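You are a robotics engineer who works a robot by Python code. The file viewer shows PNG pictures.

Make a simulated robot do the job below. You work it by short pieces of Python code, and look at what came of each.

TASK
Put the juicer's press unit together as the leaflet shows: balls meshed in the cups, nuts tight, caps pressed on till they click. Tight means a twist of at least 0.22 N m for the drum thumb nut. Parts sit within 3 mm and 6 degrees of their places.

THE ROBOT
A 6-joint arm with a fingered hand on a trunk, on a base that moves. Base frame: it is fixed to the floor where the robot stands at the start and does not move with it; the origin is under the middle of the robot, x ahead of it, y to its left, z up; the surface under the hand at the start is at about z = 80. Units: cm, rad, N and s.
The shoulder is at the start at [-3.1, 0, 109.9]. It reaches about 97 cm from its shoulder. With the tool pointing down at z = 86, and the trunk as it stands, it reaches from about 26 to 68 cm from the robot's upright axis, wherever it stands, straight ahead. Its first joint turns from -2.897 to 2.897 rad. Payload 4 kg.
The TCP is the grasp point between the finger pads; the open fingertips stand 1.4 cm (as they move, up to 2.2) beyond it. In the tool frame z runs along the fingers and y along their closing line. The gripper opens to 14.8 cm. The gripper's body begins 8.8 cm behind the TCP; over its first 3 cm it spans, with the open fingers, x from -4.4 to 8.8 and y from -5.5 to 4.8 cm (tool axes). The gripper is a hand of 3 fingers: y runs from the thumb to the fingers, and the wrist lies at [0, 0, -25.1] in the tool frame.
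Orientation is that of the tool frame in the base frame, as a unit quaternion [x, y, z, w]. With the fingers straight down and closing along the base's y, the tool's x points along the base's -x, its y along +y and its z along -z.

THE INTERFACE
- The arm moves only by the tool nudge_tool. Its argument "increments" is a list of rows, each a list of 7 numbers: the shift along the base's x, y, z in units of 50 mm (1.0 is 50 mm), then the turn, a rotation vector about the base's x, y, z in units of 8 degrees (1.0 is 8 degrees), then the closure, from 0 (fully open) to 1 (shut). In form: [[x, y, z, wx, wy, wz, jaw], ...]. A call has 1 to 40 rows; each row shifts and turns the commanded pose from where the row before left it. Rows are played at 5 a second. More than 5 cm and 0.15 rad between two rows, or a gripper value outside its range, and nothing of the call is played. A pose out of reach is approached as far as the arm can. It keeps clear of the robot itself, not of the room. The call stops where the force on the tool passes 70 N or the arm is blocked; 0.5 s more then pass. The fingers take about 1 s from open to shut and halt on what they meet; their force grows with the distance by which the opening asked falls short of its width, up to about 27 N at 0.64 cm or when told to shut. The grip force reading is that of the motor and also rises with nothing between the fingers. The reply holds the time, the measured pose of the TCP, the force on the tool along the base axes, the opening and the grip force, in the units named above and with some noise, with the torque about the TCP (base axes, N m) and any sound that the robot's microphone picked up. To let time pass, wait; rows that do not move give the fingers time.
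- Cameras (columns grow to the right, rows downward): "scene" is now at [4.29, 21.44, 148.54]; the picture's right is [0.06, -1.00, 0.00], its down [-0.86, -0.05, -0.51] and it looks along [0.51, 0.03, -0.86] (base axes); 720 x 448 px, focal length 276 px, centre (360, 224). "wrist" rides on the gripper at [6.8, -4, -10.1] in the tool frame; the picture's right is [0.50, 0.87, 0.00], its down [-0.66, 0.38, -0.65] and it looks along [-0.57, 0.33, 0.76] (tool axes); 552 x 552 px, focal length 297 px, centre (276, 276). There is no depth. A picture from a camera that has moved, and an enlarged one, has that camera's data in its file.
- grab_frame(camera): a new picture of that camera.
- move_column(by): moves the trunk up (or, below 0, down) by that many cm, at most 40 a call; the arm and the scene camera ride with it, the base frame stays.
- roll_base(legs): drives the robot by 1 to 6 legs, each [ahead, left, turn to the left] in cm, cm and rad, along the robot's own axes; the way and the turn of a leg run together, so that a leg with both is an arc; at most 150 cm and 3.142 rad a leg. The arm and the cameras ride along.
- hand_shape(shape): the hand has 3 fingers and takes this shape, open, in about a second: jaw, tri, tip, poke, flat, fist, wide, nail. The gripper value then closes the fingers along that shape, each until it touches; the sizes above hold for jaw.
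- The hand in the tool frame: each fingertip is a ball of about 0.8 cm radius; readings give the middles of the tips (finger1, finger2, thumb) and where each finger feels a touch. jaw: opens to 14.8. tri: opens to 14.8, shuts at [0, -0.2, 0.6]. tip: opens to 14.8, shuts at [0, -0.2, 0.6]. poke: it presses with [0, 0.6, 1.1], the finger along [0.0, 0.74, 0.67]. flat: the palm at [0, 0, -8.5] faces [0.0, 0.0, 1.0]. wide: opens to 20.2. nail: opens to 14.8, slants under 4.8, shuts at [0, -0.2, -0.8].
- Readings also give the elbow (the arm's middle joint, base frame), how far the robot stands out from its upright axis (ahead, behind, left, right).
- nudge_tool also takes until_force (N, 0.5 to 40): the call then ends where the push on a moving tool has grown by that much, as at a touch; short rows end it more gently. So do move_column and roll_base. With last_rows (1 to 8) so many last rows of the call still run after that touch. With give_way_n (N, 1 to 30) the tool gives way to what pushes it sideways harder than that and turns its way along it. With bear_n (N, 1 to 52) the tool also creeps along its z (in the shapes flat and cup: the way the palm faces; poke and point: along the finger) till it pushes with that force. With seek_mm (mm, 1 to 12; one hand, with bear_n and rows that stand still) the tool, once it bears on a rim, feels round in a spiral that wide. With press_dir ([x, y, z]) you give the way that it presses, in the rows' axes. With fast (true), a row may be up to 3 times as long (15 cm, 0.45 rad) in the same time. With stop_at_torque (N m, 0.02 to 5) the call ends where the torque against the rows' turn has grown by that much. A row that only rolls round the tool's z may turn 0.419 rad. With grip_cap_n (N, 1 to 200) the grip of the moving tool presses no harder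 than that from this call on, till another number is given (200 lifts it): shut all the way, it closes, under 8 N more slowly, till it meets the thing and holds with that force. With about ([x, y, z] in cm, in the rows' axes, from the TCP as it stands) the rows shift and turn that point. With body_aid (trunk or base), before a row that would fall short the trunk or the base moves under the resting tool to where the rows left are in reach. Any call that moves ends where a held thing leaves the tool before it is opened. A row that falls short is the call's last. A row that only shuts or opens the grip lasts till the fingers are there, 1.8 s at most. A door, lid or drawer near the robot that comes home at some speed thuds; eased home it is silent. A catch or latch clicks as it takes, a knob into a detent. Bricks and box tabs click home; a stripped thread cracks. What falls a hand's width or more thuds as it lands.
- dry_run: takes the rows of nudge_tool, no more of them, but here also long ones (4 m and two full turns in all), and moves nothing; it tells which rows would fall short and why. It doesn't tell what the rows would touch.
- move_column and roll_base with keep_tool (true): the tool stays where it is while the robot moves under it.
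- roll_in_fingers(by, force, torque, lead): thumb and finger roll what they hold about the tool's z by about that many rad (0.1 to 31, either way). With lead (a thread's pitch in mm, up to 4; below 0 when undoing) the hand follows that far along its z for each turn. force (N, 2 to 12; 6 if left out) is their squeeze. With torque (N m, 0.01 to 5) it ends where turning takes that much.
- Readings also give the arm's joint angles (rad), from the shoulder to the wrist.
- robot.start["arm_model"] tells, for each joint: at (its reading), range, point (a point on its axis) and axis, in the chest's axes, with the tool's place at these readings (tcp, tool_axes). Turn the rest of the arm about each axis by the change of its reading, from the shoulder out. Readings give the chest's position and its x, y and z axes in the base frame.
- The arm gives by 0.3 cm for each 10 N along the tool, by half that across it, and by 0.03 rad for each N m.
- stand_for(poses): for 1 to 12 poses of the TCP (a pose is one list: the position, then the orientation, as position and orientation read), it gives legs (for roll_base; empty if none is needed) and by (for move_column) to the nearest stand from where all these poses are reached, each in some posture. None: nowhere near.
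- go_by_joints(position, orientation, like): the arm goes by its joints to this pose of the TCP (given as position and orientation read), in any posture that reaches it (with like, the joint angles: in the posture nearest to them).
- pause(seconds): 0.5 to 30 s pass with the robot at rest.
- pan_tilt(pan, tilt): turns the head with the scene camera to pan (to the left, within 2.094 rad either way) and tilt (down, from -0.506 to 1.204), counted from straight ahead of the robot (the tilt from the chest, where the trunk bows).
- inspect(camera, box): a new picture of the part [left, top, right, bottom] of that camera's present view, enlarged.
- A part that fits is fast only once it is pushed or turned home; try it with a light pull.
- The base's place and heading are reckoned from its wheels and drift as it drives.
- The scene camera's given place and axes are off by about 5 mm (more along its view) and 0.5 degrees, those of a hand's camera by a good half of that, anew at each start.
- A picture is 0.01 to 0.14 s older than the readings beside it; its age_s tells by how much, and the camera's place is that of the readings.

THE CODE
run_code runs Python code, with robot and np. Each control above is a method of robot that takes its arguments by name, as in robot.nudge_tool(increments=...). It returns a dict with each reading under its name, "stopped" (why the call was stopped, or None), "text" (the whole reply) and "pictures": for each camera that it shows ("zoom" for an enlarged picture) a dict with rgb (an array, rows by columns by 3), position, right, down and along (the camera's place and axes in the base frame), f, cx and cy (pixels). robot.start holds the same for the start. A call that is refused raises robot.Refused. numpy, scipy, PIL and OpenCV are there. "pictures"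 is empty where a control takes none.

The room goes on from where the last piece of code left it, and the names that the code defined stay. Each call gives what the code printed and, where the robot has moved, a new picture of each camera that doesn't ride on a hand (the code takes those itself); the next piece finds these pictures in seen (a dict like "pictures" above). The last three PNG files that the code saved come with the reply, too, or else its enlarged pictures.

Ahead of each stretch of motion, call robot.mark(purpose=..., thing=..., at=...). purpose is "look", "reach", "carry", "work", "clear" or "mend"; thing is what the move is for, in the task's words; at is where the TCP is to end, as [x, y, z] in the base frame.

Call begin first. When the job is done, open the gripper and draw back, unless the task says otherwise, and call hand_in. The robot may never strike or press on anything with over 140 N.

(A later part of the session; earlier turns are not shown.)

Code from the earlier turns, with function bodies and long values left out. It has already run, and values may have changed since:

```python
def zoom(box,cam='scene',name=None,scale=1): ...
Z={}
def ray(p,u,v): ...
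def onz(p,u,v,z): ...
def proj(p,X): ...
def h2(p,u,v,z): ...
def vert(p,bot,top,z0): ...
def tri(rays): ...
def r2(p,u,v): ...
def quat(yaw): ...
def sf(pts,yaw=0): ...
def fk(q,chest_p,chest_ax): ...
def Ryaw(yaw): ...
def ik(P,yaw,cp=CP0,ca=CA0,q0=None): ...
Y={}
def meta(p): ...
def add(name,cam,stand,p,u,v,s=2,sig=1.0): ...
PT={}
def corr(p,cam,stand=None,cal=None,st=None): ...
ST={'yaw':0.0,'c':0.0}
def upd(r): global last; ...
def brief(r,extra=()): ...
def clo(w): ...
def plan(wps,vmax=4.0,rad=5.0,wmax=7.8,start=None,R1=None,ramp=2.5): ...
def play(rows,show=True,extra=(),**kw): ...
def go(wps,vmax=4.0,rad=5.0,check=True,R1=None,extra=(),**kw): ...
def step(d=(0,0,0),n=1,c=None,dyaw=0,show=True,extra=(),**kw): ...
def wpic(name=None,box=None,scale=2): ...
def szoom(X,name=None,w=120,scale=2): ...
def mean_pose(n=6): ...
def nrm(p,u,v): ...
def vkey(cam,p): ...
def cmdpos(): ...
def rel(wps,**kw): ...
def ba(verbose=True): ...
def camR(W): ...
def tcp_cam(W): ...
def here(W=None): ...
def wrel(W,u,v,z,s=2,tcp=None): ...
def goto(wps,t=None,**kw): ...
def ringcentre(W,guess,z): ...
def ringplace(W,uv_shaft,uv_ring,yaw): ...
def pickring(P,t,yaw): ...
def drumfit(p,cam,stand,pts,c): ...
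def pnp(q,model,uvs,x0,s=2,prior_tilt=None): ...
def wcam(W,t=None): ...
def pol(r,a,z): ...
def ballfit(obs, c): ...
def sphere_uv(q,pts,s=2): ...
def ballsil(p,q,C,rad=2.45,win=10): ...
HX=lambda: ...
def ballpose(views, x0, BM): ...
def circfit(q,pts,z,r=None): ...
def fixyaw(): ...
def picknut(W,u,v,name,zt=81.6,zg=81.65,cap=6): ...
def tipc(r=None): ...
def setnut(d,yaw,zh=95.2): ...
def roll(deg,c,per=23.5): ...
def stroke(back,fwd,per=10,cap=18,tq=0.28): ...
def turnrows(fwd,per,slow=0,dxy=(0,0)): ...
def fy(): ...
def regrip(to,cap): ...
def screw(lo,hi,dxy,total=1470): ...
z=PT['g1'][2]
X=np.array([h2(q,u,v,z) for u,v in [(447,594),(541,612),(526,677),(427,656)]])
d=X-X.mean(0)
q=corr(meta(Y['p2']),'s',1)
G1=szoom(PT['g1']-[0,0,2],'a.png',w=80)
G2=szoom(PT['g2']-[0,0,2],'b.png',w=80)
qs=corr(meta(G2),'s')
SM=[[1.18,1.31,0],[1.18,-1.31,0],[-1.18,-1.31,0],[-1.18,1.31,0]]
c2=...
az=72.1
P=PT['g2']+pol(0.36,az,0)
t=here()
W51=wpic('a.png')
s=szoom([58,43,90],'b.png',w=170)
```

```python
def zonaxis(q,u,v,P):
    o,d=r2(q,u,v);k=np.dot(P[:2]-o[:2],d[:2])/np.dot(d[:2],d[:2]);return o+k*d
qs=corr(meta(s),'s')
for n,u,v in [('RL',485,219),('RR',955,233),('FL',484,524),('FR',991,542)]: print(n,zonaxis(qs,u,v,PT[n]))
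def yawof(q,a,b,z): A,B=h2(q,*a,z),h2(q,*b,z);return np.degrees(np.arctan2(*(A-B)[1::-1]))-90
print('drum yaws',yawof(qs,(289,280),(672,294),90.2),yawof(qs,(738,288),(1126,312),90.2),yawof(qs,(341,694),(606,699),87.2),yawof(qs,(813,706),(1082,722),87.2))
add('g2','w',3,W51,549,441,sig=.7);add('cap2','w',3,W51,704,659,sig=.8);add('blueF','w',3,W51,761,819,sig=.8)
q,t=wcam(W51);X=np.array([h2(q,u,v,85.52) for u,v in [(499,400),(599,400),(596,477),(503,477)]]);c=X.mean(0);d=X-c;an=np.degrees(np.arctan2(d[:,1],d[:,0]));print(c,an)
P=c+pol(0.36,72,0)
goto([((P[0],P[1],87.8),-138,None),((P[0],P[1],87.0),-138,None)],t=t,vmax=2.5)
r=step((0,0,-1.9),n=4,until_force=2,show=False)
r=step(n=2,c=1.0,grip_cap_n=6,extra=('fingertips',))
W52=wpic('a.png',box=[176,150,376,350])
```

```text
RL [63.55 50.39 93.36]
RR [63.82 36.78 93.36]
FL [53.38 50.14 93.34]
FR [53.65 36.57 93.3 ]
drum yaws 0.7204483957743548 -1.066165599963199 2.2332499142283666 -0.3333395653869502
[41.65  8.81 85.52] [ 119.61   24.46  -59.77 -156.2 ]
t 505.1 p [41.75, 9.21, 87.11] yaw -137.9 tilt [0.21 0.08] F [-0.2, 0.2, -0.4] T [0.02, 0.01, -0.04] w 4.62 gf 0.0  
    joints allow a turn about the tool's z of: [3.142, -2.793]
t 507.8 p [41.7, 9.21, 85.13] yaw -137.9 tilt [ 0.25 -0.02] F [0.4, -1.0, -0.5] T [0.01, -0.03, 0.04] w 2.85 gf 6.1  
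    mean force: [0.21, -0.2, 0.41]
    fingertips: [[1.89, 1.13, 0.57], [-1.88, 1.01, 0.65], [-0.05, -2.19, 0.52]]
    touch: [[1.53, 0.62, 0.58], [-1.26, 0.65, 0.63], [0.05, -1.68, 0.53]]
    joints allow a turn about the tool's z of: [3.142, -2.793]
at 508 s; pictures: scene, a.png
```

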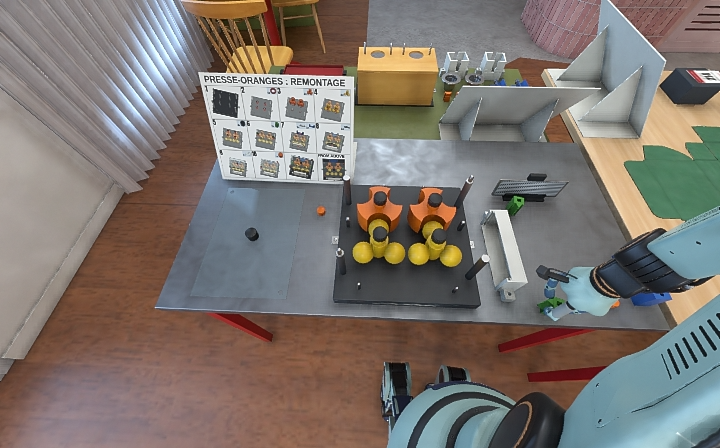

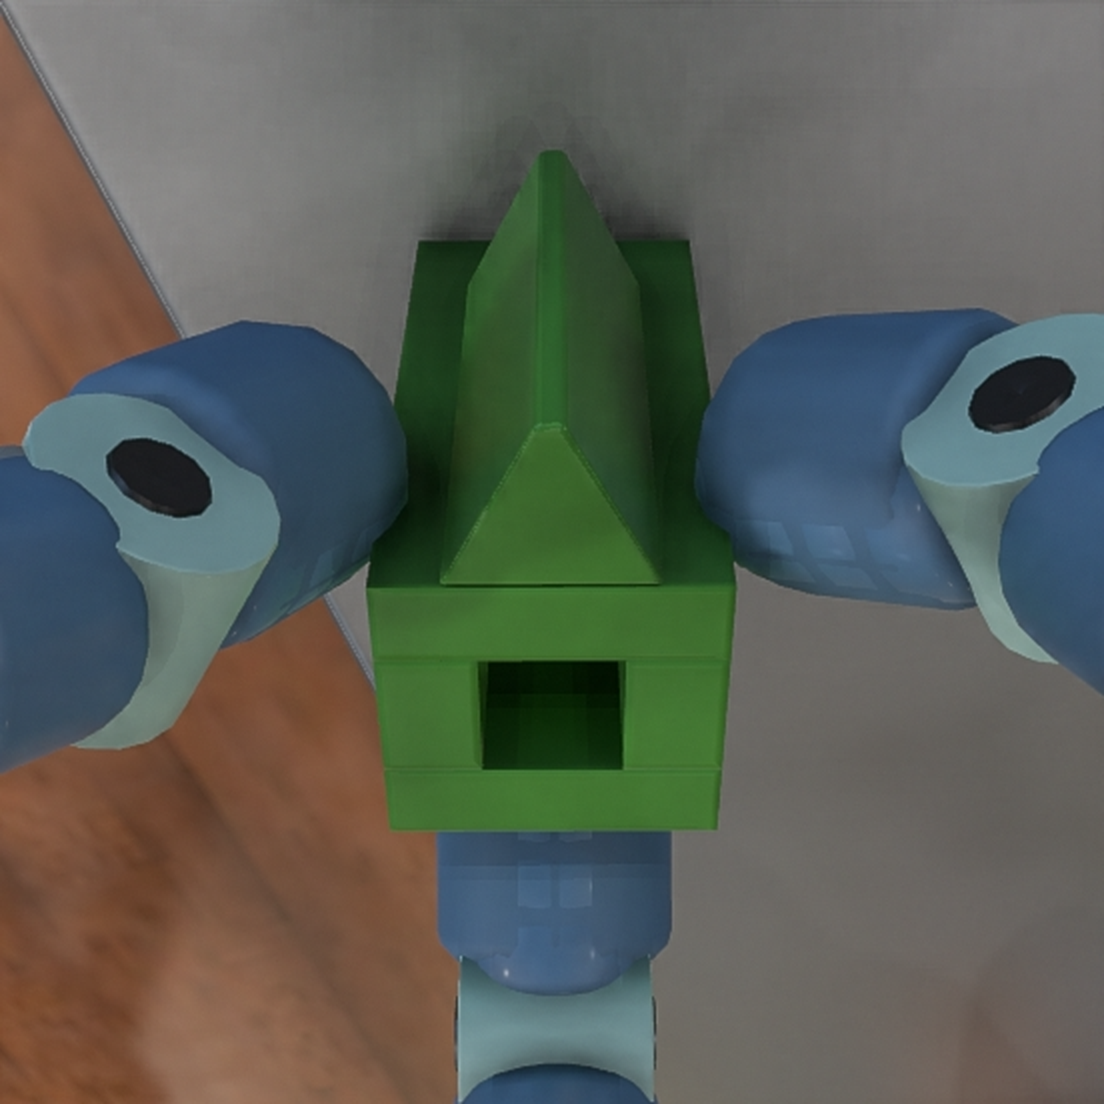

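```python
print(ST, {k:np.round(v,2).tolist() for k,v in PT.items()})
print(SM)
p=robot.grab_frame(camera='scene')
from PIL import Image
Image.fromarray(p['pictures']['scene']['rgb']).resize((1440,896),Image.LANCZOS).save('sc.png')
```

```text
{'yaw': np.float64(-137.94935932526465), 'c': 1.0} {'FL': [53.38, 50.15, 92.79], 'FR': [53.65, 36.58, 92.8], 'RL': [63.55, 50.36, 92.8], 'RR': [63.82, 36.79, 92.8], 'blueB': [56.29, -14.15, 85.79], 'blueF': [45.31, -14.39, 85.79], 'cap2': [44.51, -6.85, 81.26], 'g1': [70.32, 11.57, 85.5], 'g2': [41.76, 8.94, 85.5], 'nut1': [82.56, 33.62, 81.49], 'o1': [86.44, -3.95, 87.29], 'o2': [56.48, 2.16, 87.3], 'pinBL': [72.21, 49.23, 87.22], 'pinBR': [72.45, 38.26, 87.22], 'pinFL': [43.29, 54.46, 86.48], 'pinFR': [43.75, 31.9, 86.48], 'postFL': [47.19, 58.72, 96.31], 'postFR': [47.81, 27.78, 94.5], 'postRL': [68.14, 59.13, 94.5], 'postRR': [68.8, 28.21, 96.31], 'ring1': [93.12, 32.49, 80.56], 'ring2': [69.7, -4.07, 80.57], 'ring3': [74.83, -11.38, 80.55], 'ring4': [63.33, -12.48, 80.55], 'rivR': [58.38, 24.8, 80.51], 'sqL': [60.49, 58.5, 87.28], 'sqR': [61.11, 28.54, 87.27], 'trayF': [44.52, 18.0, 82.02], 'y1': [89.29, 48.27, 87.14], 'y2': [90.41, 16.86, 87.14], 'held1': [64.01, 50.5, 98.78], 'ringRL': [63.53, 50.35, 83.94], 'ringRR': [63.76, 36.74, 83.94], 'ringFL': [53.33, 50.14, 83.94], 'nut2': [72.09, 68.17, 81.49], 'nut4': [57.58, 67.88, 81.49], 'nut3': [45.9, 68.22, 81.5], 'cap1': [66.67, 67.23, 81.3], 'heldN2': [63.4, 50.43, 98.15], 'heldN1': [63.62, 36.83, 98.05], 'heldN3': [53.42, 50.47, 98.05], 'heldN4': [53.65, 36.67, 98.2], 'covholeF': [41.99, 74.24, 80.13]}
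[[1.18, 1.31, 0], [1.18, -1.31, 0], [-1.18, -1.31, 0], [-1.18, 1.31, 0]]
at 508 s; pictures: sc.png
```

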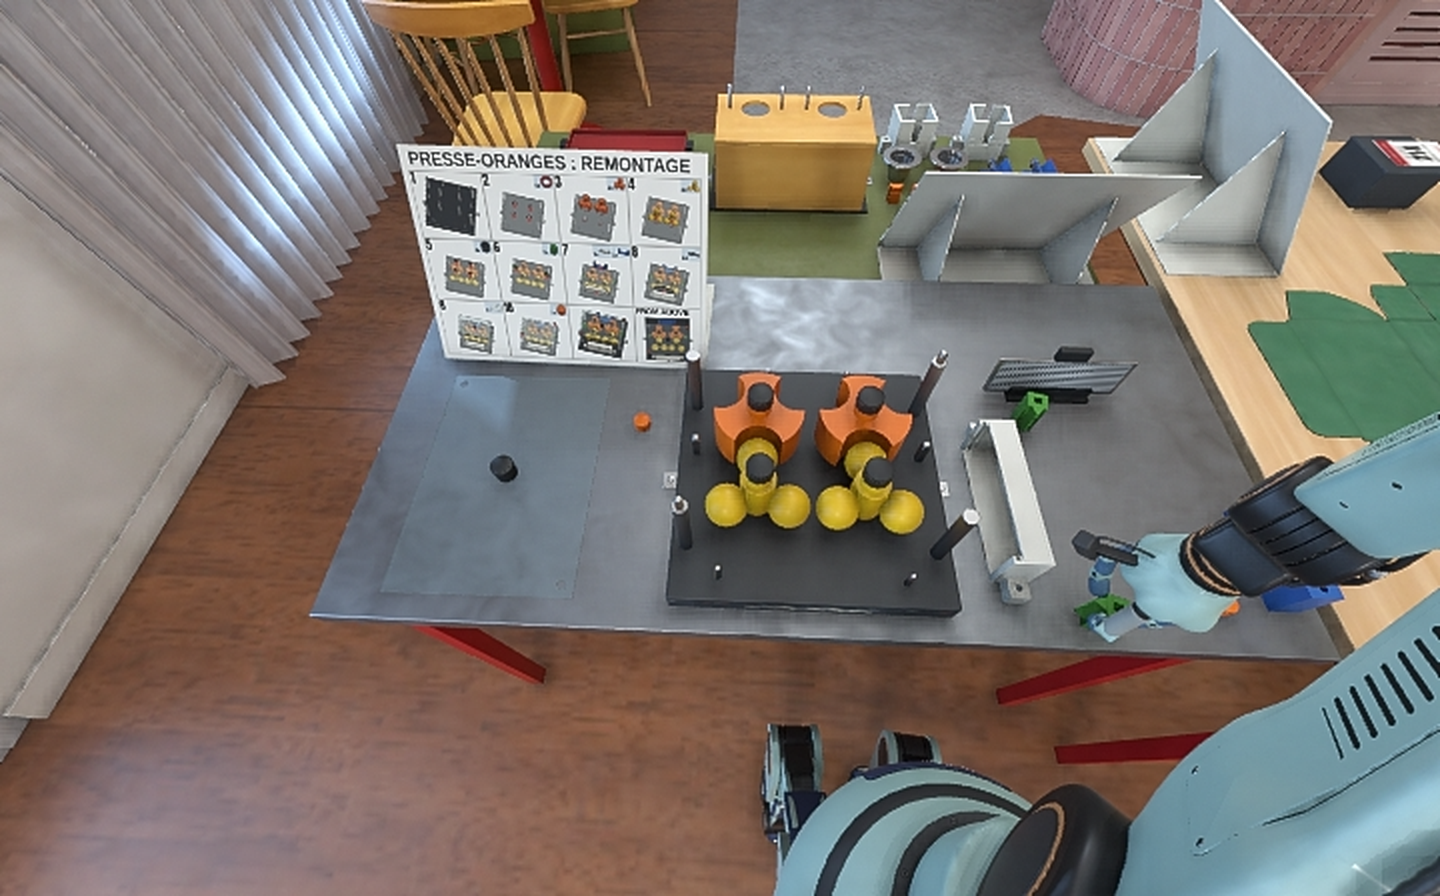

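```python
a=zoom([280,140,360,190],name='a.png',scale=2)
b=zoom([245,115,355,160],name='b.png',scale=2)
```

```text
at 508 s; pictures: a.png, b.png
```

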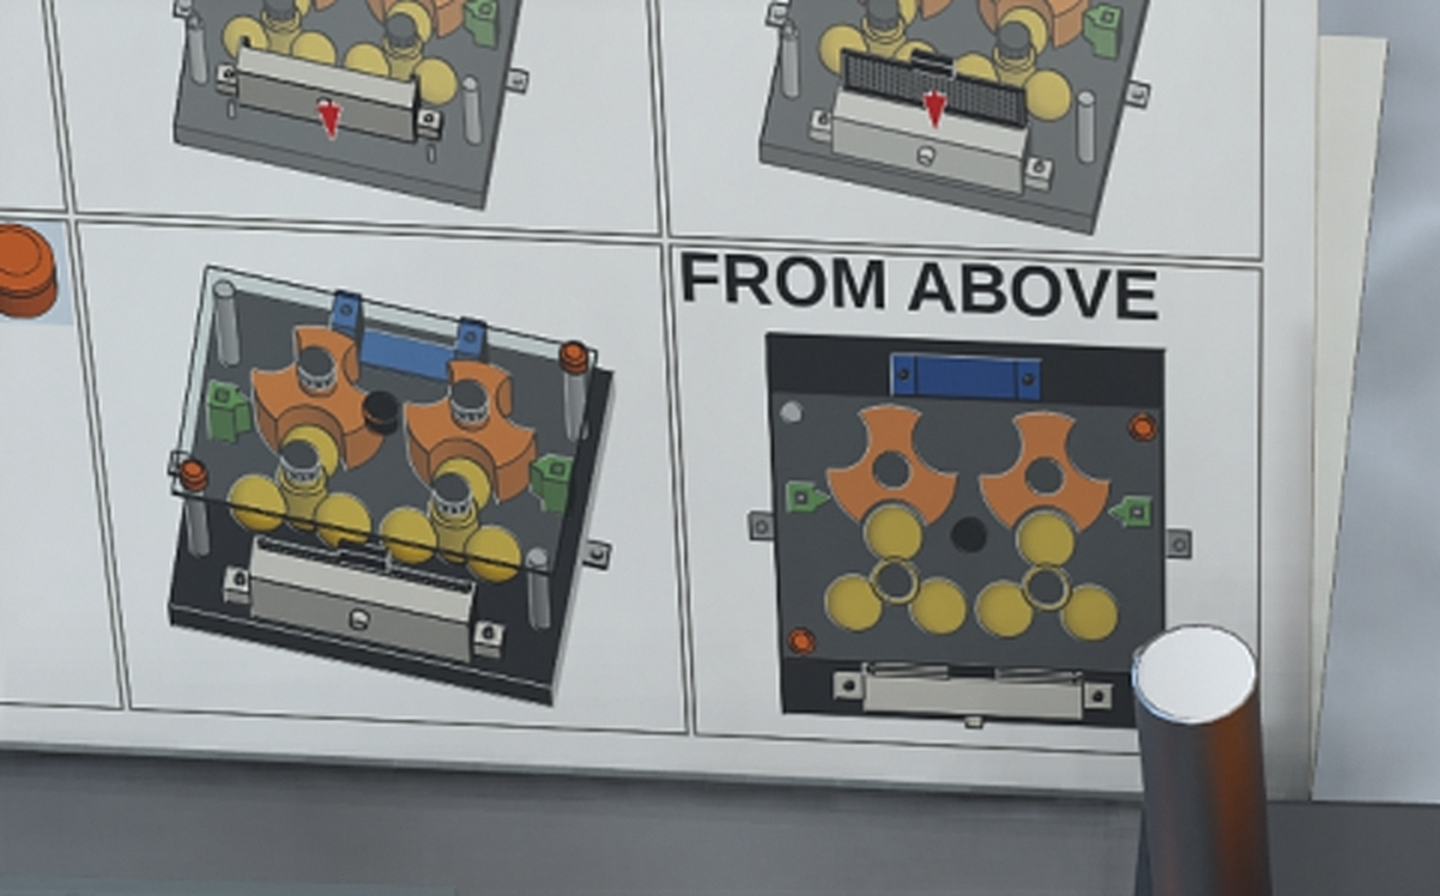

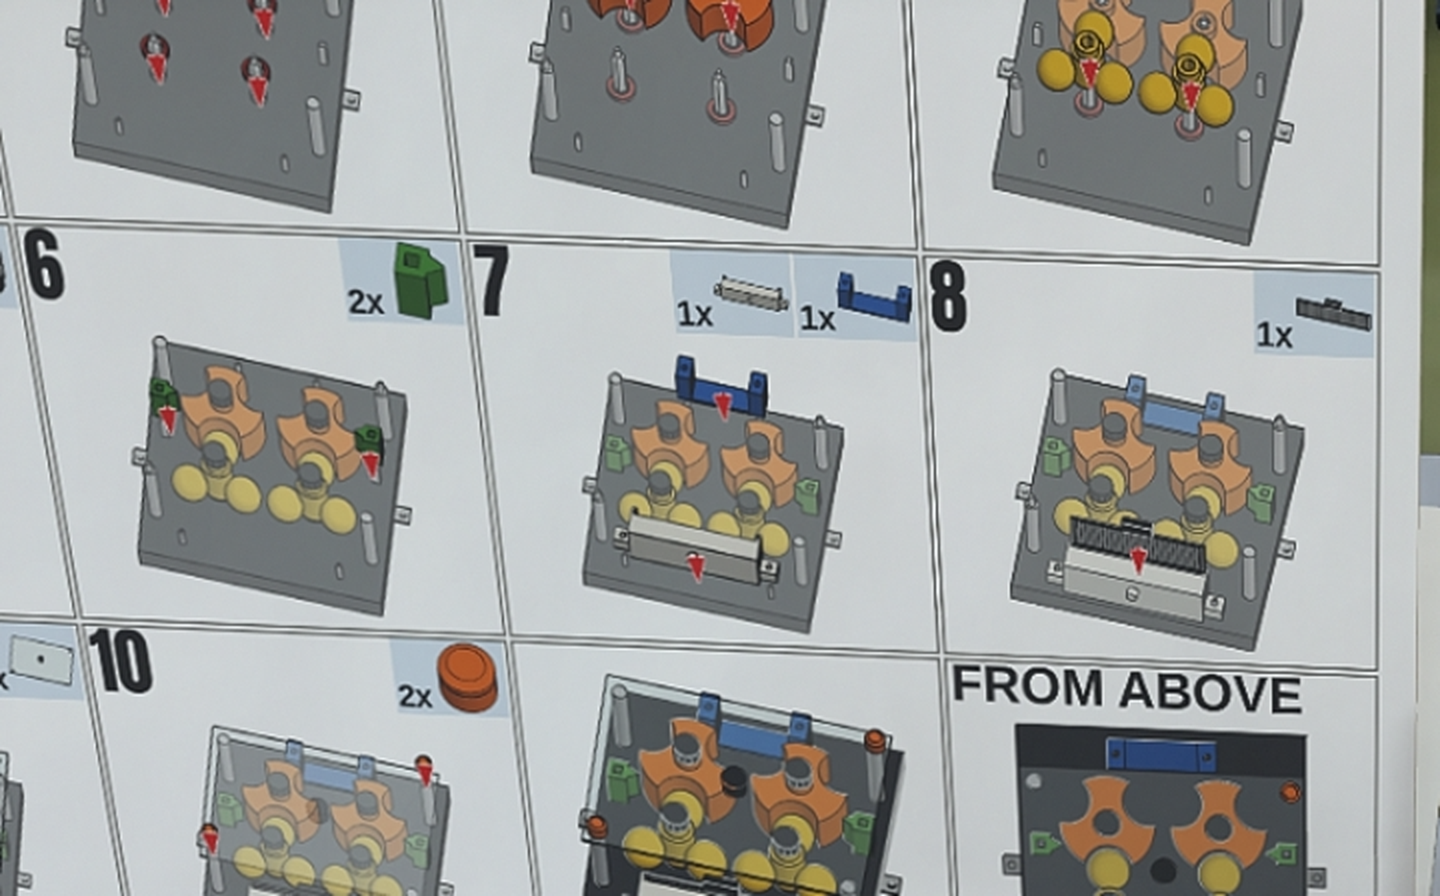

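```python
tgt=PT['sqR'][:2]+0.36*np.array([np.cos(np.radians(91.1)),np.sin(np.radians(91.1))])
robot.mark(purpose='carry',thing='green scraper',at=[float(tgt[0]),float(tgt[1]),90.6])
t=here()
goto([((t[0],t[1],93),ST['yaw'],None),((57,21,96.5),None,None),((tgt[0],tgt[1],96.2),-118.9,None),((tgt[0],tgt[1],93.3),-118.9,None)],t=t)
W53=wpic('w.png',[176,150,376,350])
S53=szoom((61.1,28.5,89),'s.png',w=80)
print(here(W53))
```

```text
t 510.6 p [60.83, 28.89, 93.08] yaw -119.2 tilt [-0.21  0.14] F [0.0, -0.8, -0.1] T [0.01, 0.01, -0.03] w 2.84 gf 6.8  
    touch: [[1.53, 0.61, 0.65], [-1.27, 0.7, 0.57], [0.14, -1.62, 0.49]]
    joints allow a turn about the tool's z of: [2.443, -3.491]
[60.98 28.93 93.09]
at 511 s; pictures: scene, w.png, s.png
```

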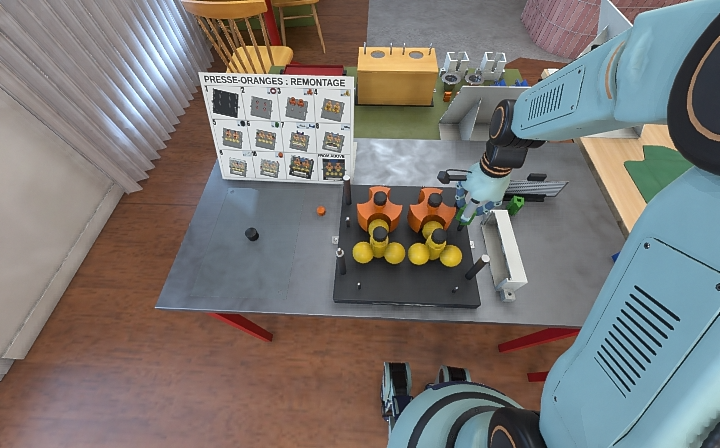

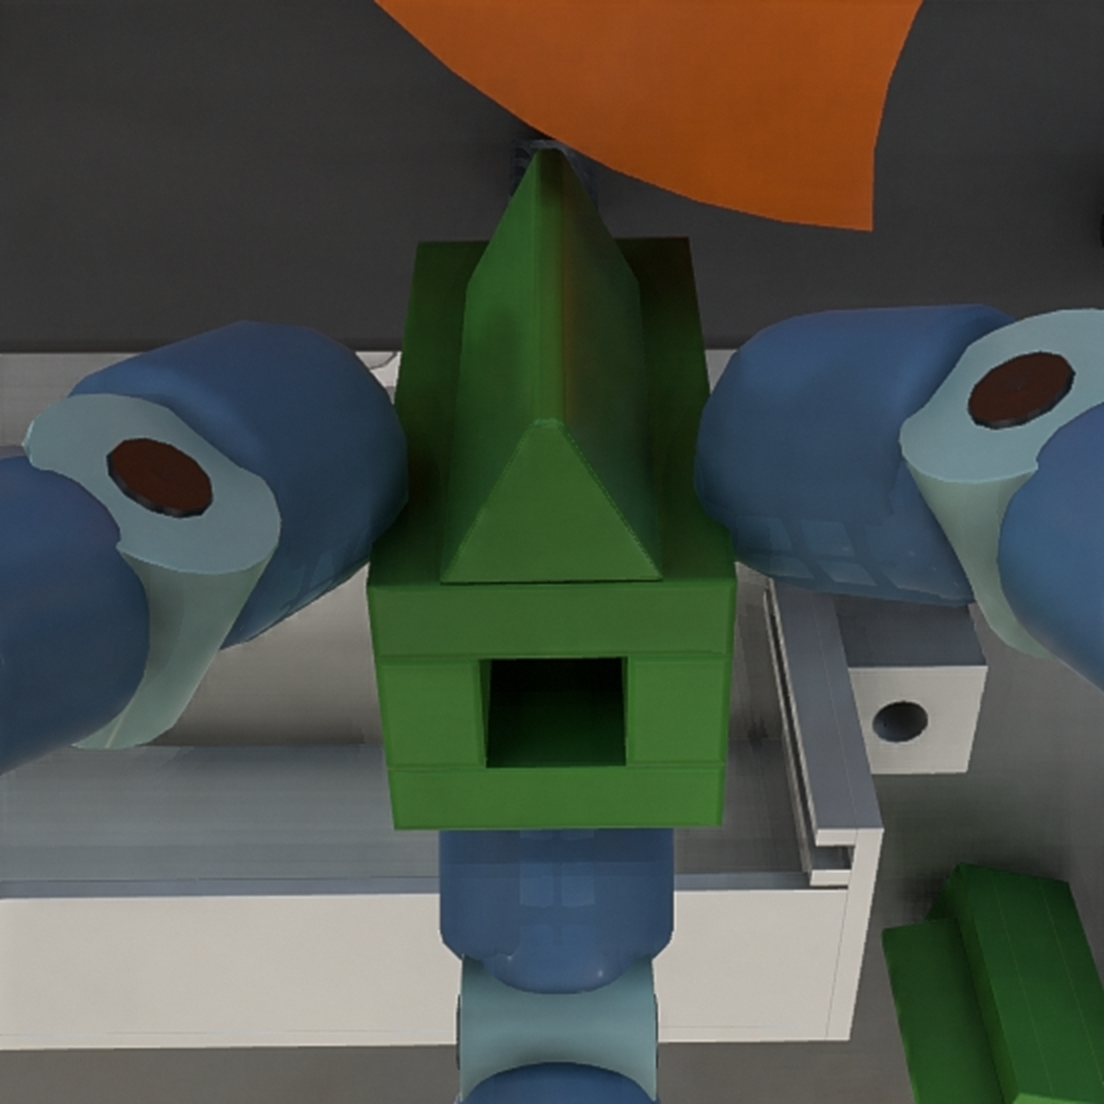

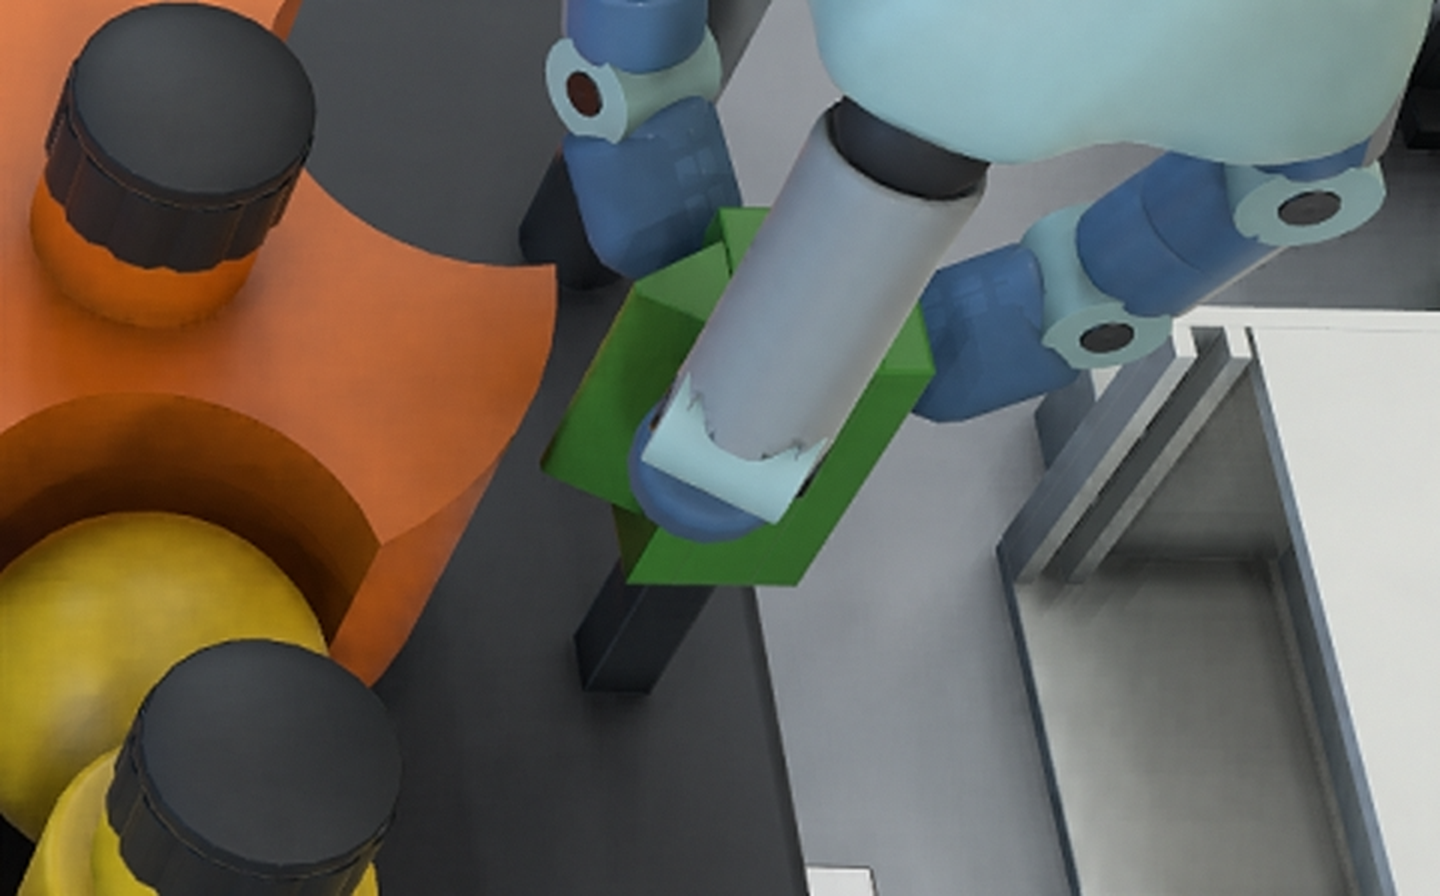

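```python
SM2=np.array(list(SM)+[[1.18,1.31,-5.55],[1.18,-1.31,-5.55]])
q,t=wcam(W53)
P,R=pnp(q,SM2,[(368,587),(736,584),(723,827),(394,829),(418,242),(690,238)],[61,28.5,93.5,0,0,np.radians(91)])
print('bottom centre',P+R.apply([0,0,-5.55]),'pin',PT['sqR'])
qs=corr(meta(S53),'s')
mod=np.array([[1.18,1.31,-5.55],[-1.18,1.31,-5.55],[-1.18,1.31,0],[1.18,-1.31,0]])
print(proj(qs,R.apply(mod)+P)*2, 'seen (627,584),(797,585),(935,372),(720,209)')
print('pin base', proj(qs,PT['sqR']*[1,1,0]+np.array([[-.465,.465,83.5],[-.465,-.465,83.5],[.465,.465,83.5]]))*2,'seen (583,690),(651,693),(574,638)')
print('pin in wrist', proj(q,PT['sqR']*[1,1,0]+np.array([[-.465,.465,83.5],[.465,.465,83.5],[-.465,.465,87.0],[.465,.465,87.0]]))*2)
Image.fromarray(W53['rgb'][40:140,220:340]).point(lambda v:min(255,v*3)).resize((1200,1000),Image.LANCZOS).save('w.png')
```

```text
pnp pos [60.96 28.46 93.54] axis lean [-0.52 -0.02] yaw 91.84 rms 0.86
bottom centre [61.01 28.47 87.99] pin [61.11 28.54 87.27]
[[643.86 586.9 ]
 [812.97 590.68]
 [954.09 379.11]
 [740.22 210.19]] seen (627,584),(797,585),(935,372),(720,209)
pin base [[585.48 684.96]
 [648.46 688.13]
 [578.33 631.26]] seen (583,690),(651,693),(574,638)
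pin in wrist [[523.25 126.11]
 [601.23 127.01]
 [520.55 256.5 ]
 [610.83 257.44]]
at 511 s; pictures: scene, w.png
```

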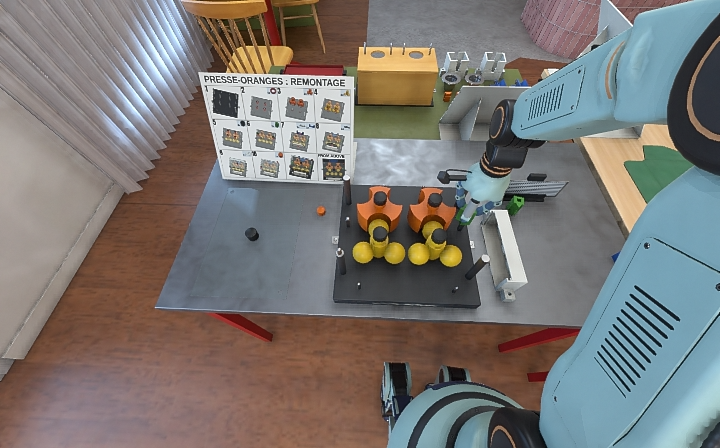

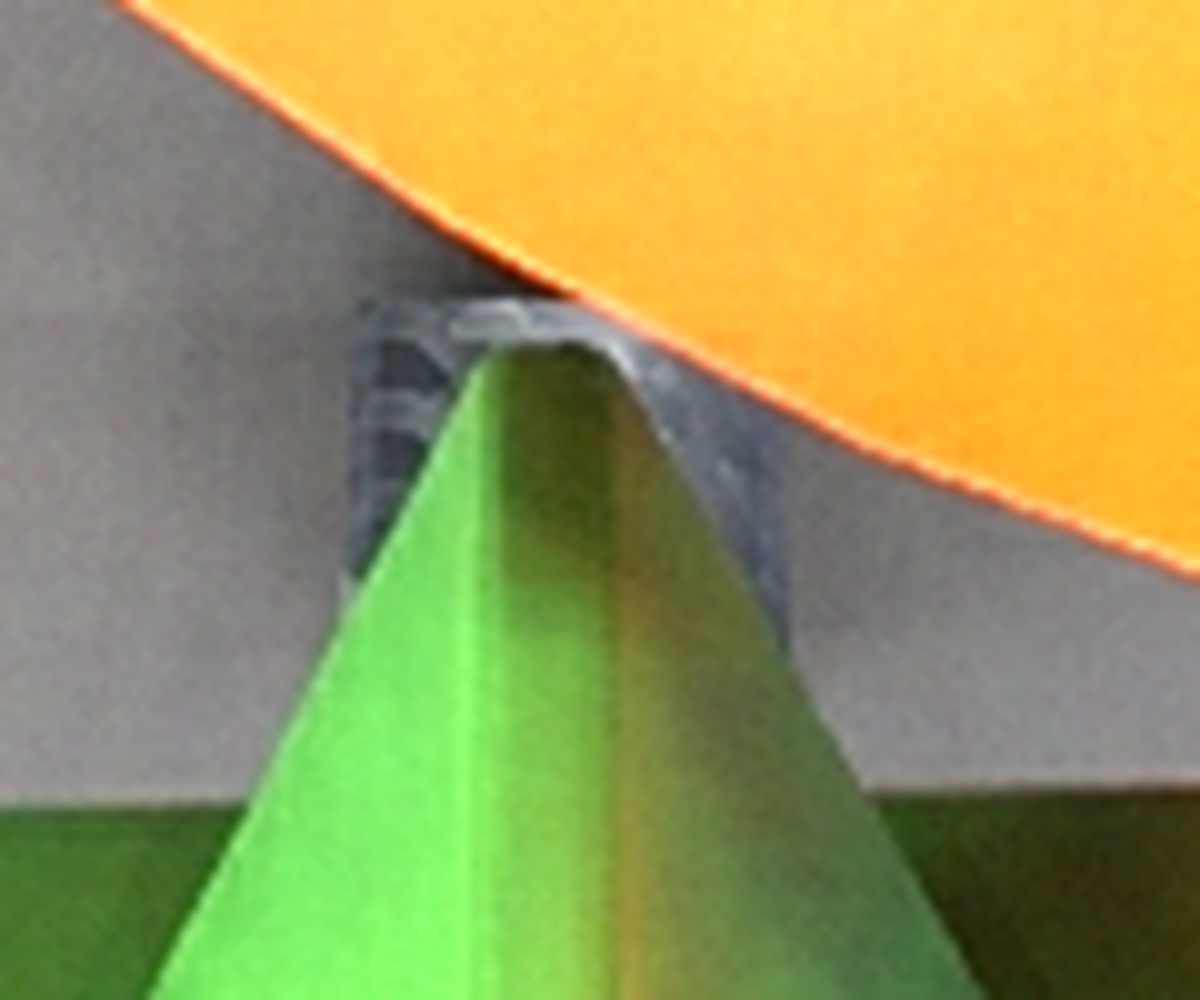

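```python
step((-0.02,-0.13,-0.3),n=1,dyaw=-0.4,show=False)
r=step((0,0,-2.2),n=7,until_force=2.5)
W54=wpic('w.png',[176,150,376,350])
S54=szoom((61.1,28.5,89),'s.png',w=80)
print(here(W54))
```

```text
t 513.0 p [61.14, 28.63, 90.79] yaw -119.2 tilt [-0.12  0.2 ] F [0.5, -0.1, -0.9] T [-0.04, 0.0, -0.01] w 2.89 gf 6.3  
    touch: [[1.47, 0.62, 0.65], [-1.26, 0.7, 0.65], [0.16, -1.64, 0.52]]
    joints allow a turn about the tool's z of: [2.443, -3.491]
[61.08 28.76 90.77]
at 513 s; pictures: scene, w.png, s.png
```

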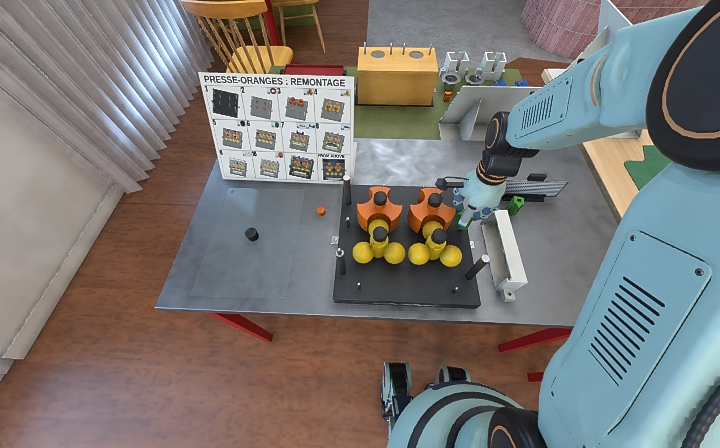

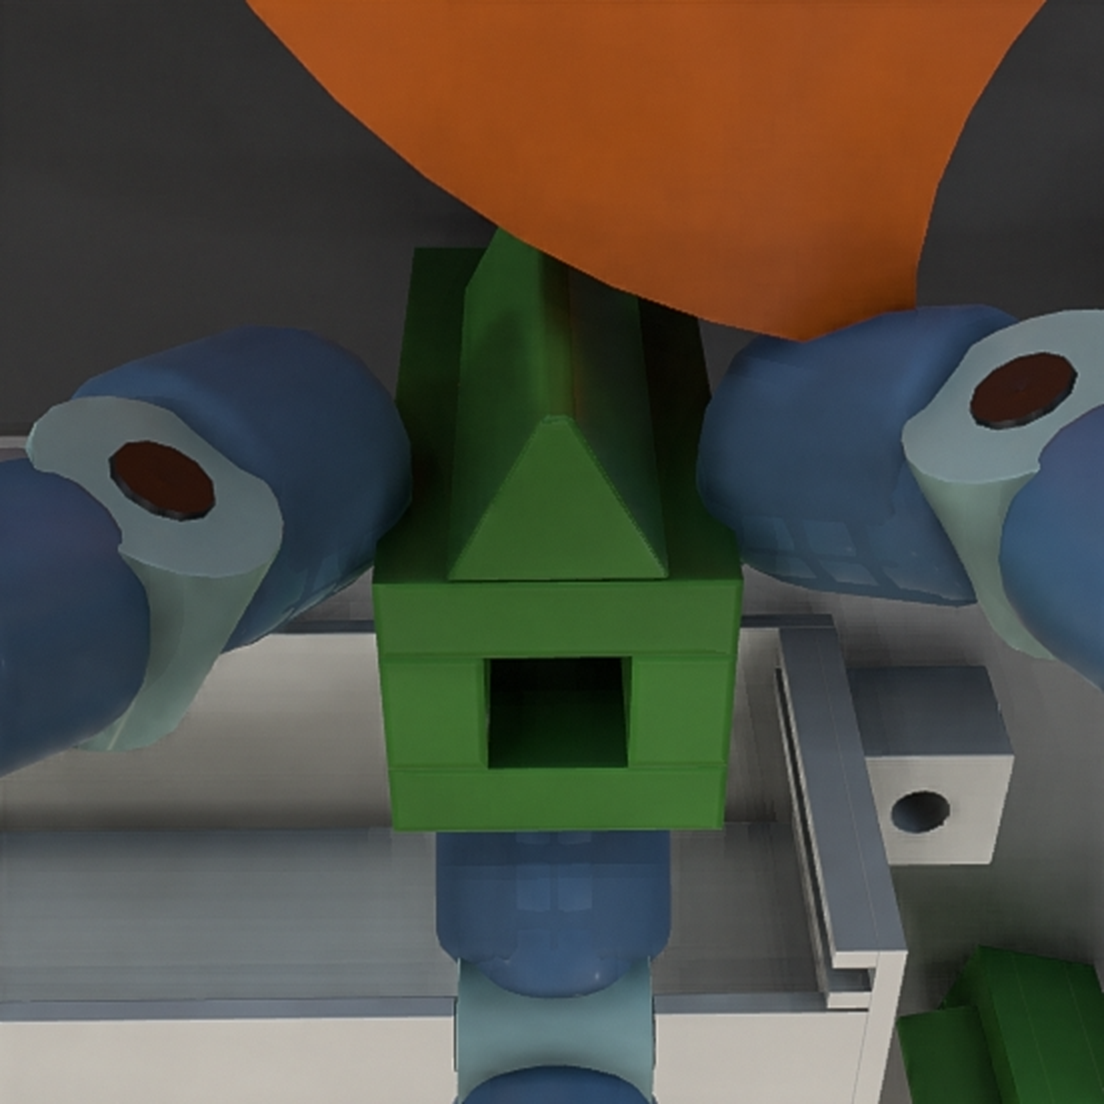

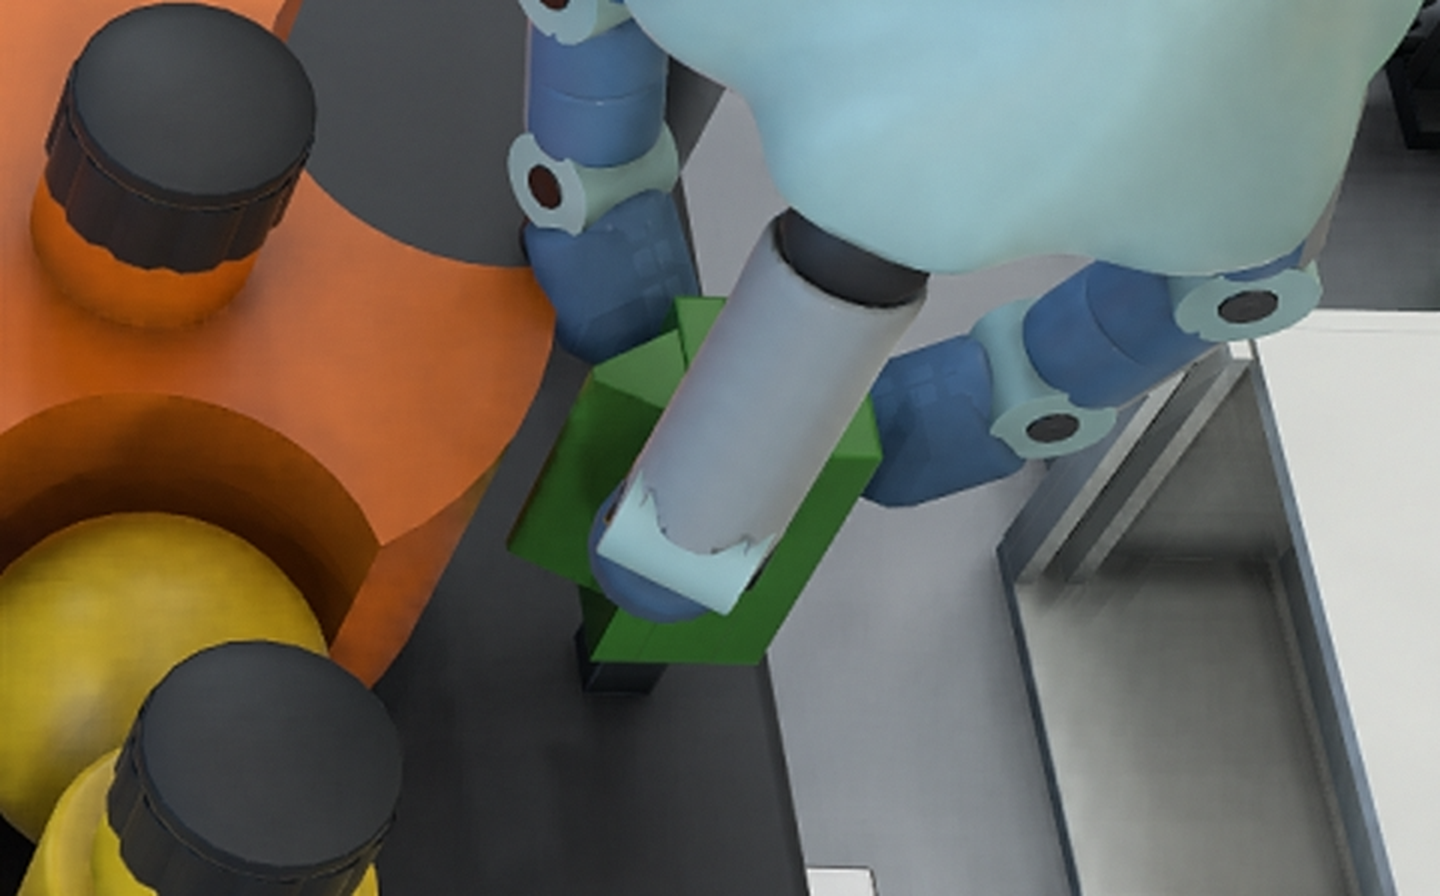

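```python
robot.mark(purpose='clear',thing='green scraper',at=[61.1,28.7,93.5])
r=step(n=2,c=clo(3.45))
r=step((0,0,2.5),n=3)
W55=wpic('w.png',[126,100,426,400])
S55=szoom((61.1,28.5,87),'s.png',w=80)
```

```text
t 514.1 p [61.12, 28.62, 90.84] yaw -119.2 tilt [-0.12  0.2 ] F [0.2, -0.2, 1.2] T [0.03, 0.0, -0.02] w 3.43 gf 0.0  
    mean force: [0.14, -0.05, -0.08]
    joints allow a turn about the tool's z of: [2.443, -3.491]
t 515.1 p [61.08, 28.58, 93.27] yaw -119.2 tilt [-0.12  0.2 ] F [0.3, 0.5, -0.5] T [0.05, -0.02, 0.05] w 3.48 gf 0.0  
    joints allow a turn about the tool's z of: [2.443, -3.491]
at 515 s; pictures: scene, w.png, s.png
```

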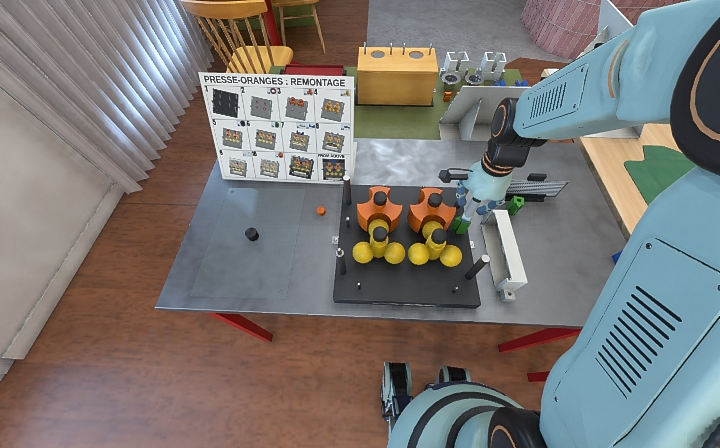

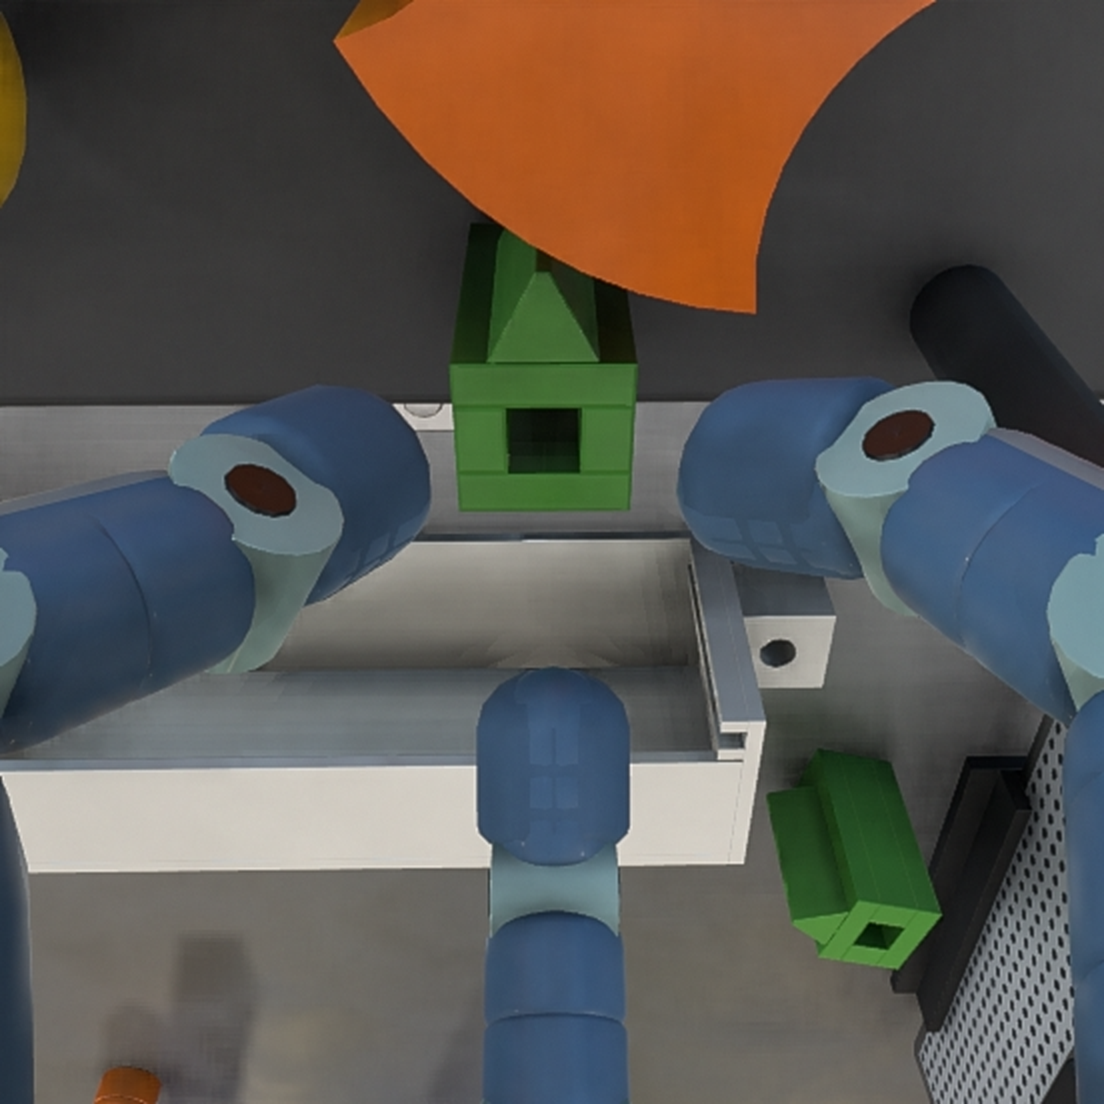

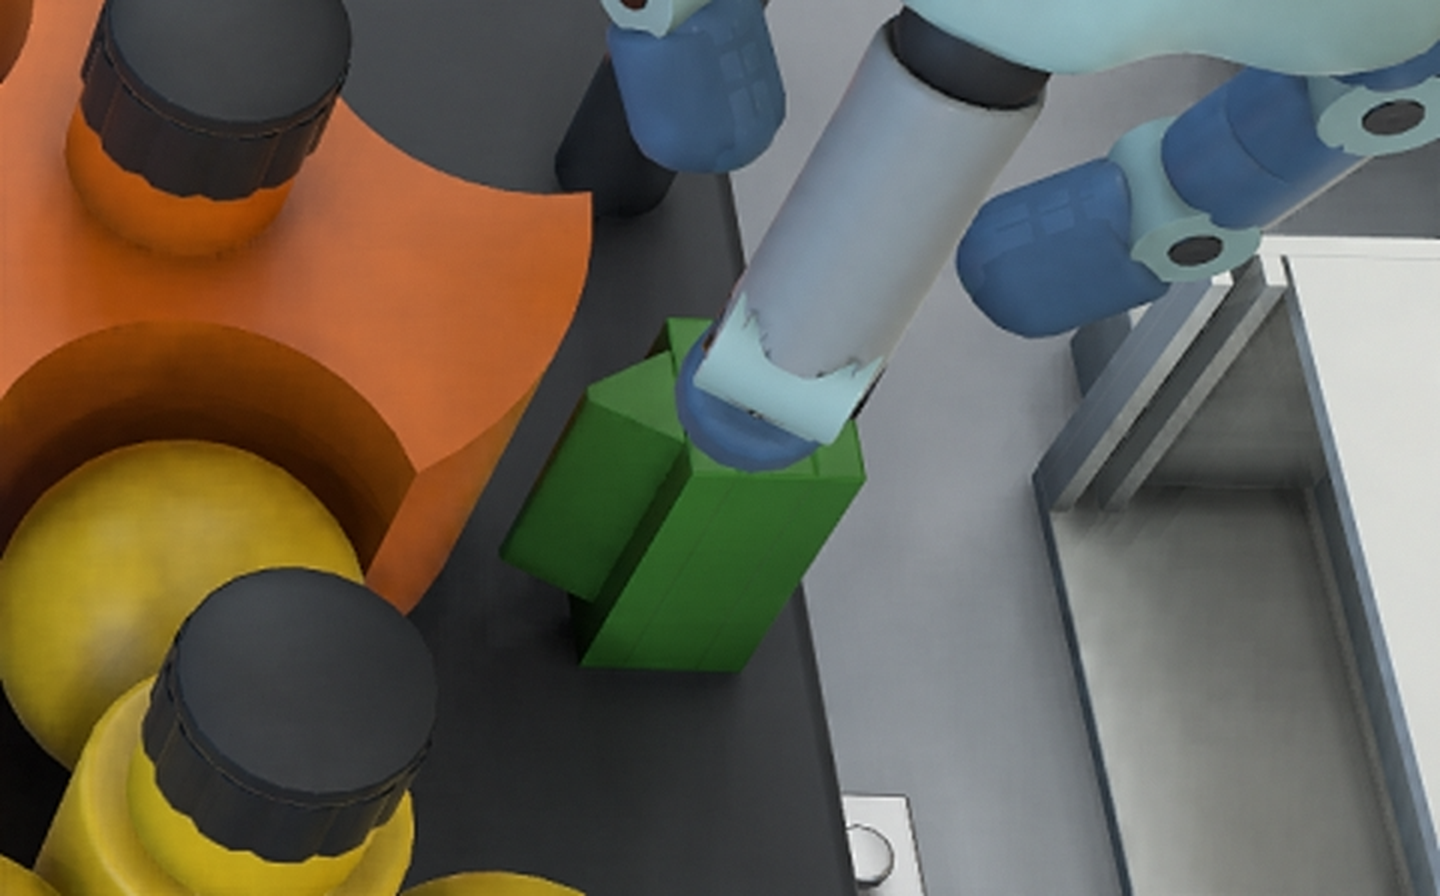

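```python
q,t=wcam(W55)
P,R=pnp(q,SM2[:5],[(450,364),(637,363),(630,510),(459,510),(471,224)],[61,28.5,89,0,0,np.radians(91)],prior_tilt=0.01)
Q55=q
P1,R1_=pnp(q,[[1.18,1.31,0],[1.18,-1.31,0],[-1.18,-1.31,0],[-1.18,1.31,0],[-1.18,-1.31,-5.55],[1.18,-1.31,-5.55]],[(818,958),(859,901),(942,912),(896,968),(890,762),(819,750)],[70.3,11.5,85.5,0,0,np.radians(167)],prior_tilt=0.003)
az=167.3
tgt=PT['g1'][:2]+0.36*np.array([np.cos(np.radians(az)),np.sin(np.radians(az))])
robot.mark(purpose='reach',thing='green scraper',at=[float(tgt[0]),float(tgt[1]),85.1])
goto([((61.3,25.5,95.5),-115,None),((68.5,13.5,94),-50,clo(4.6)),((tgt[0],tgt[1],91),az-210,clo(4.6)),((tgt[0],tgt[1],88),az-210,None)],t=t)
W56=wpic('w.png',[176,120,376,320])
```

```text
pnp pos [60.96 28.34 88.91] axis lean [-0.25  0.17] yaw 90.92 rms 0.43
pnp pos [70.24 11.24 85.41] axis lean [0.04 0.03] yaw 166.41 rms 0.41
t 518.2 p [70.12, 11.71, 87.94] yaw -42.7 tilt [ 0.36 -0.02] F [0.2, -0.6, 0.0] T [-0.03, -0.02, 0.03] w 4.51 gf 0.0  
    joints allow a turn about the tool's z of: [4.189, -1.745]
at 518 s; pictures: scene, w.png
```

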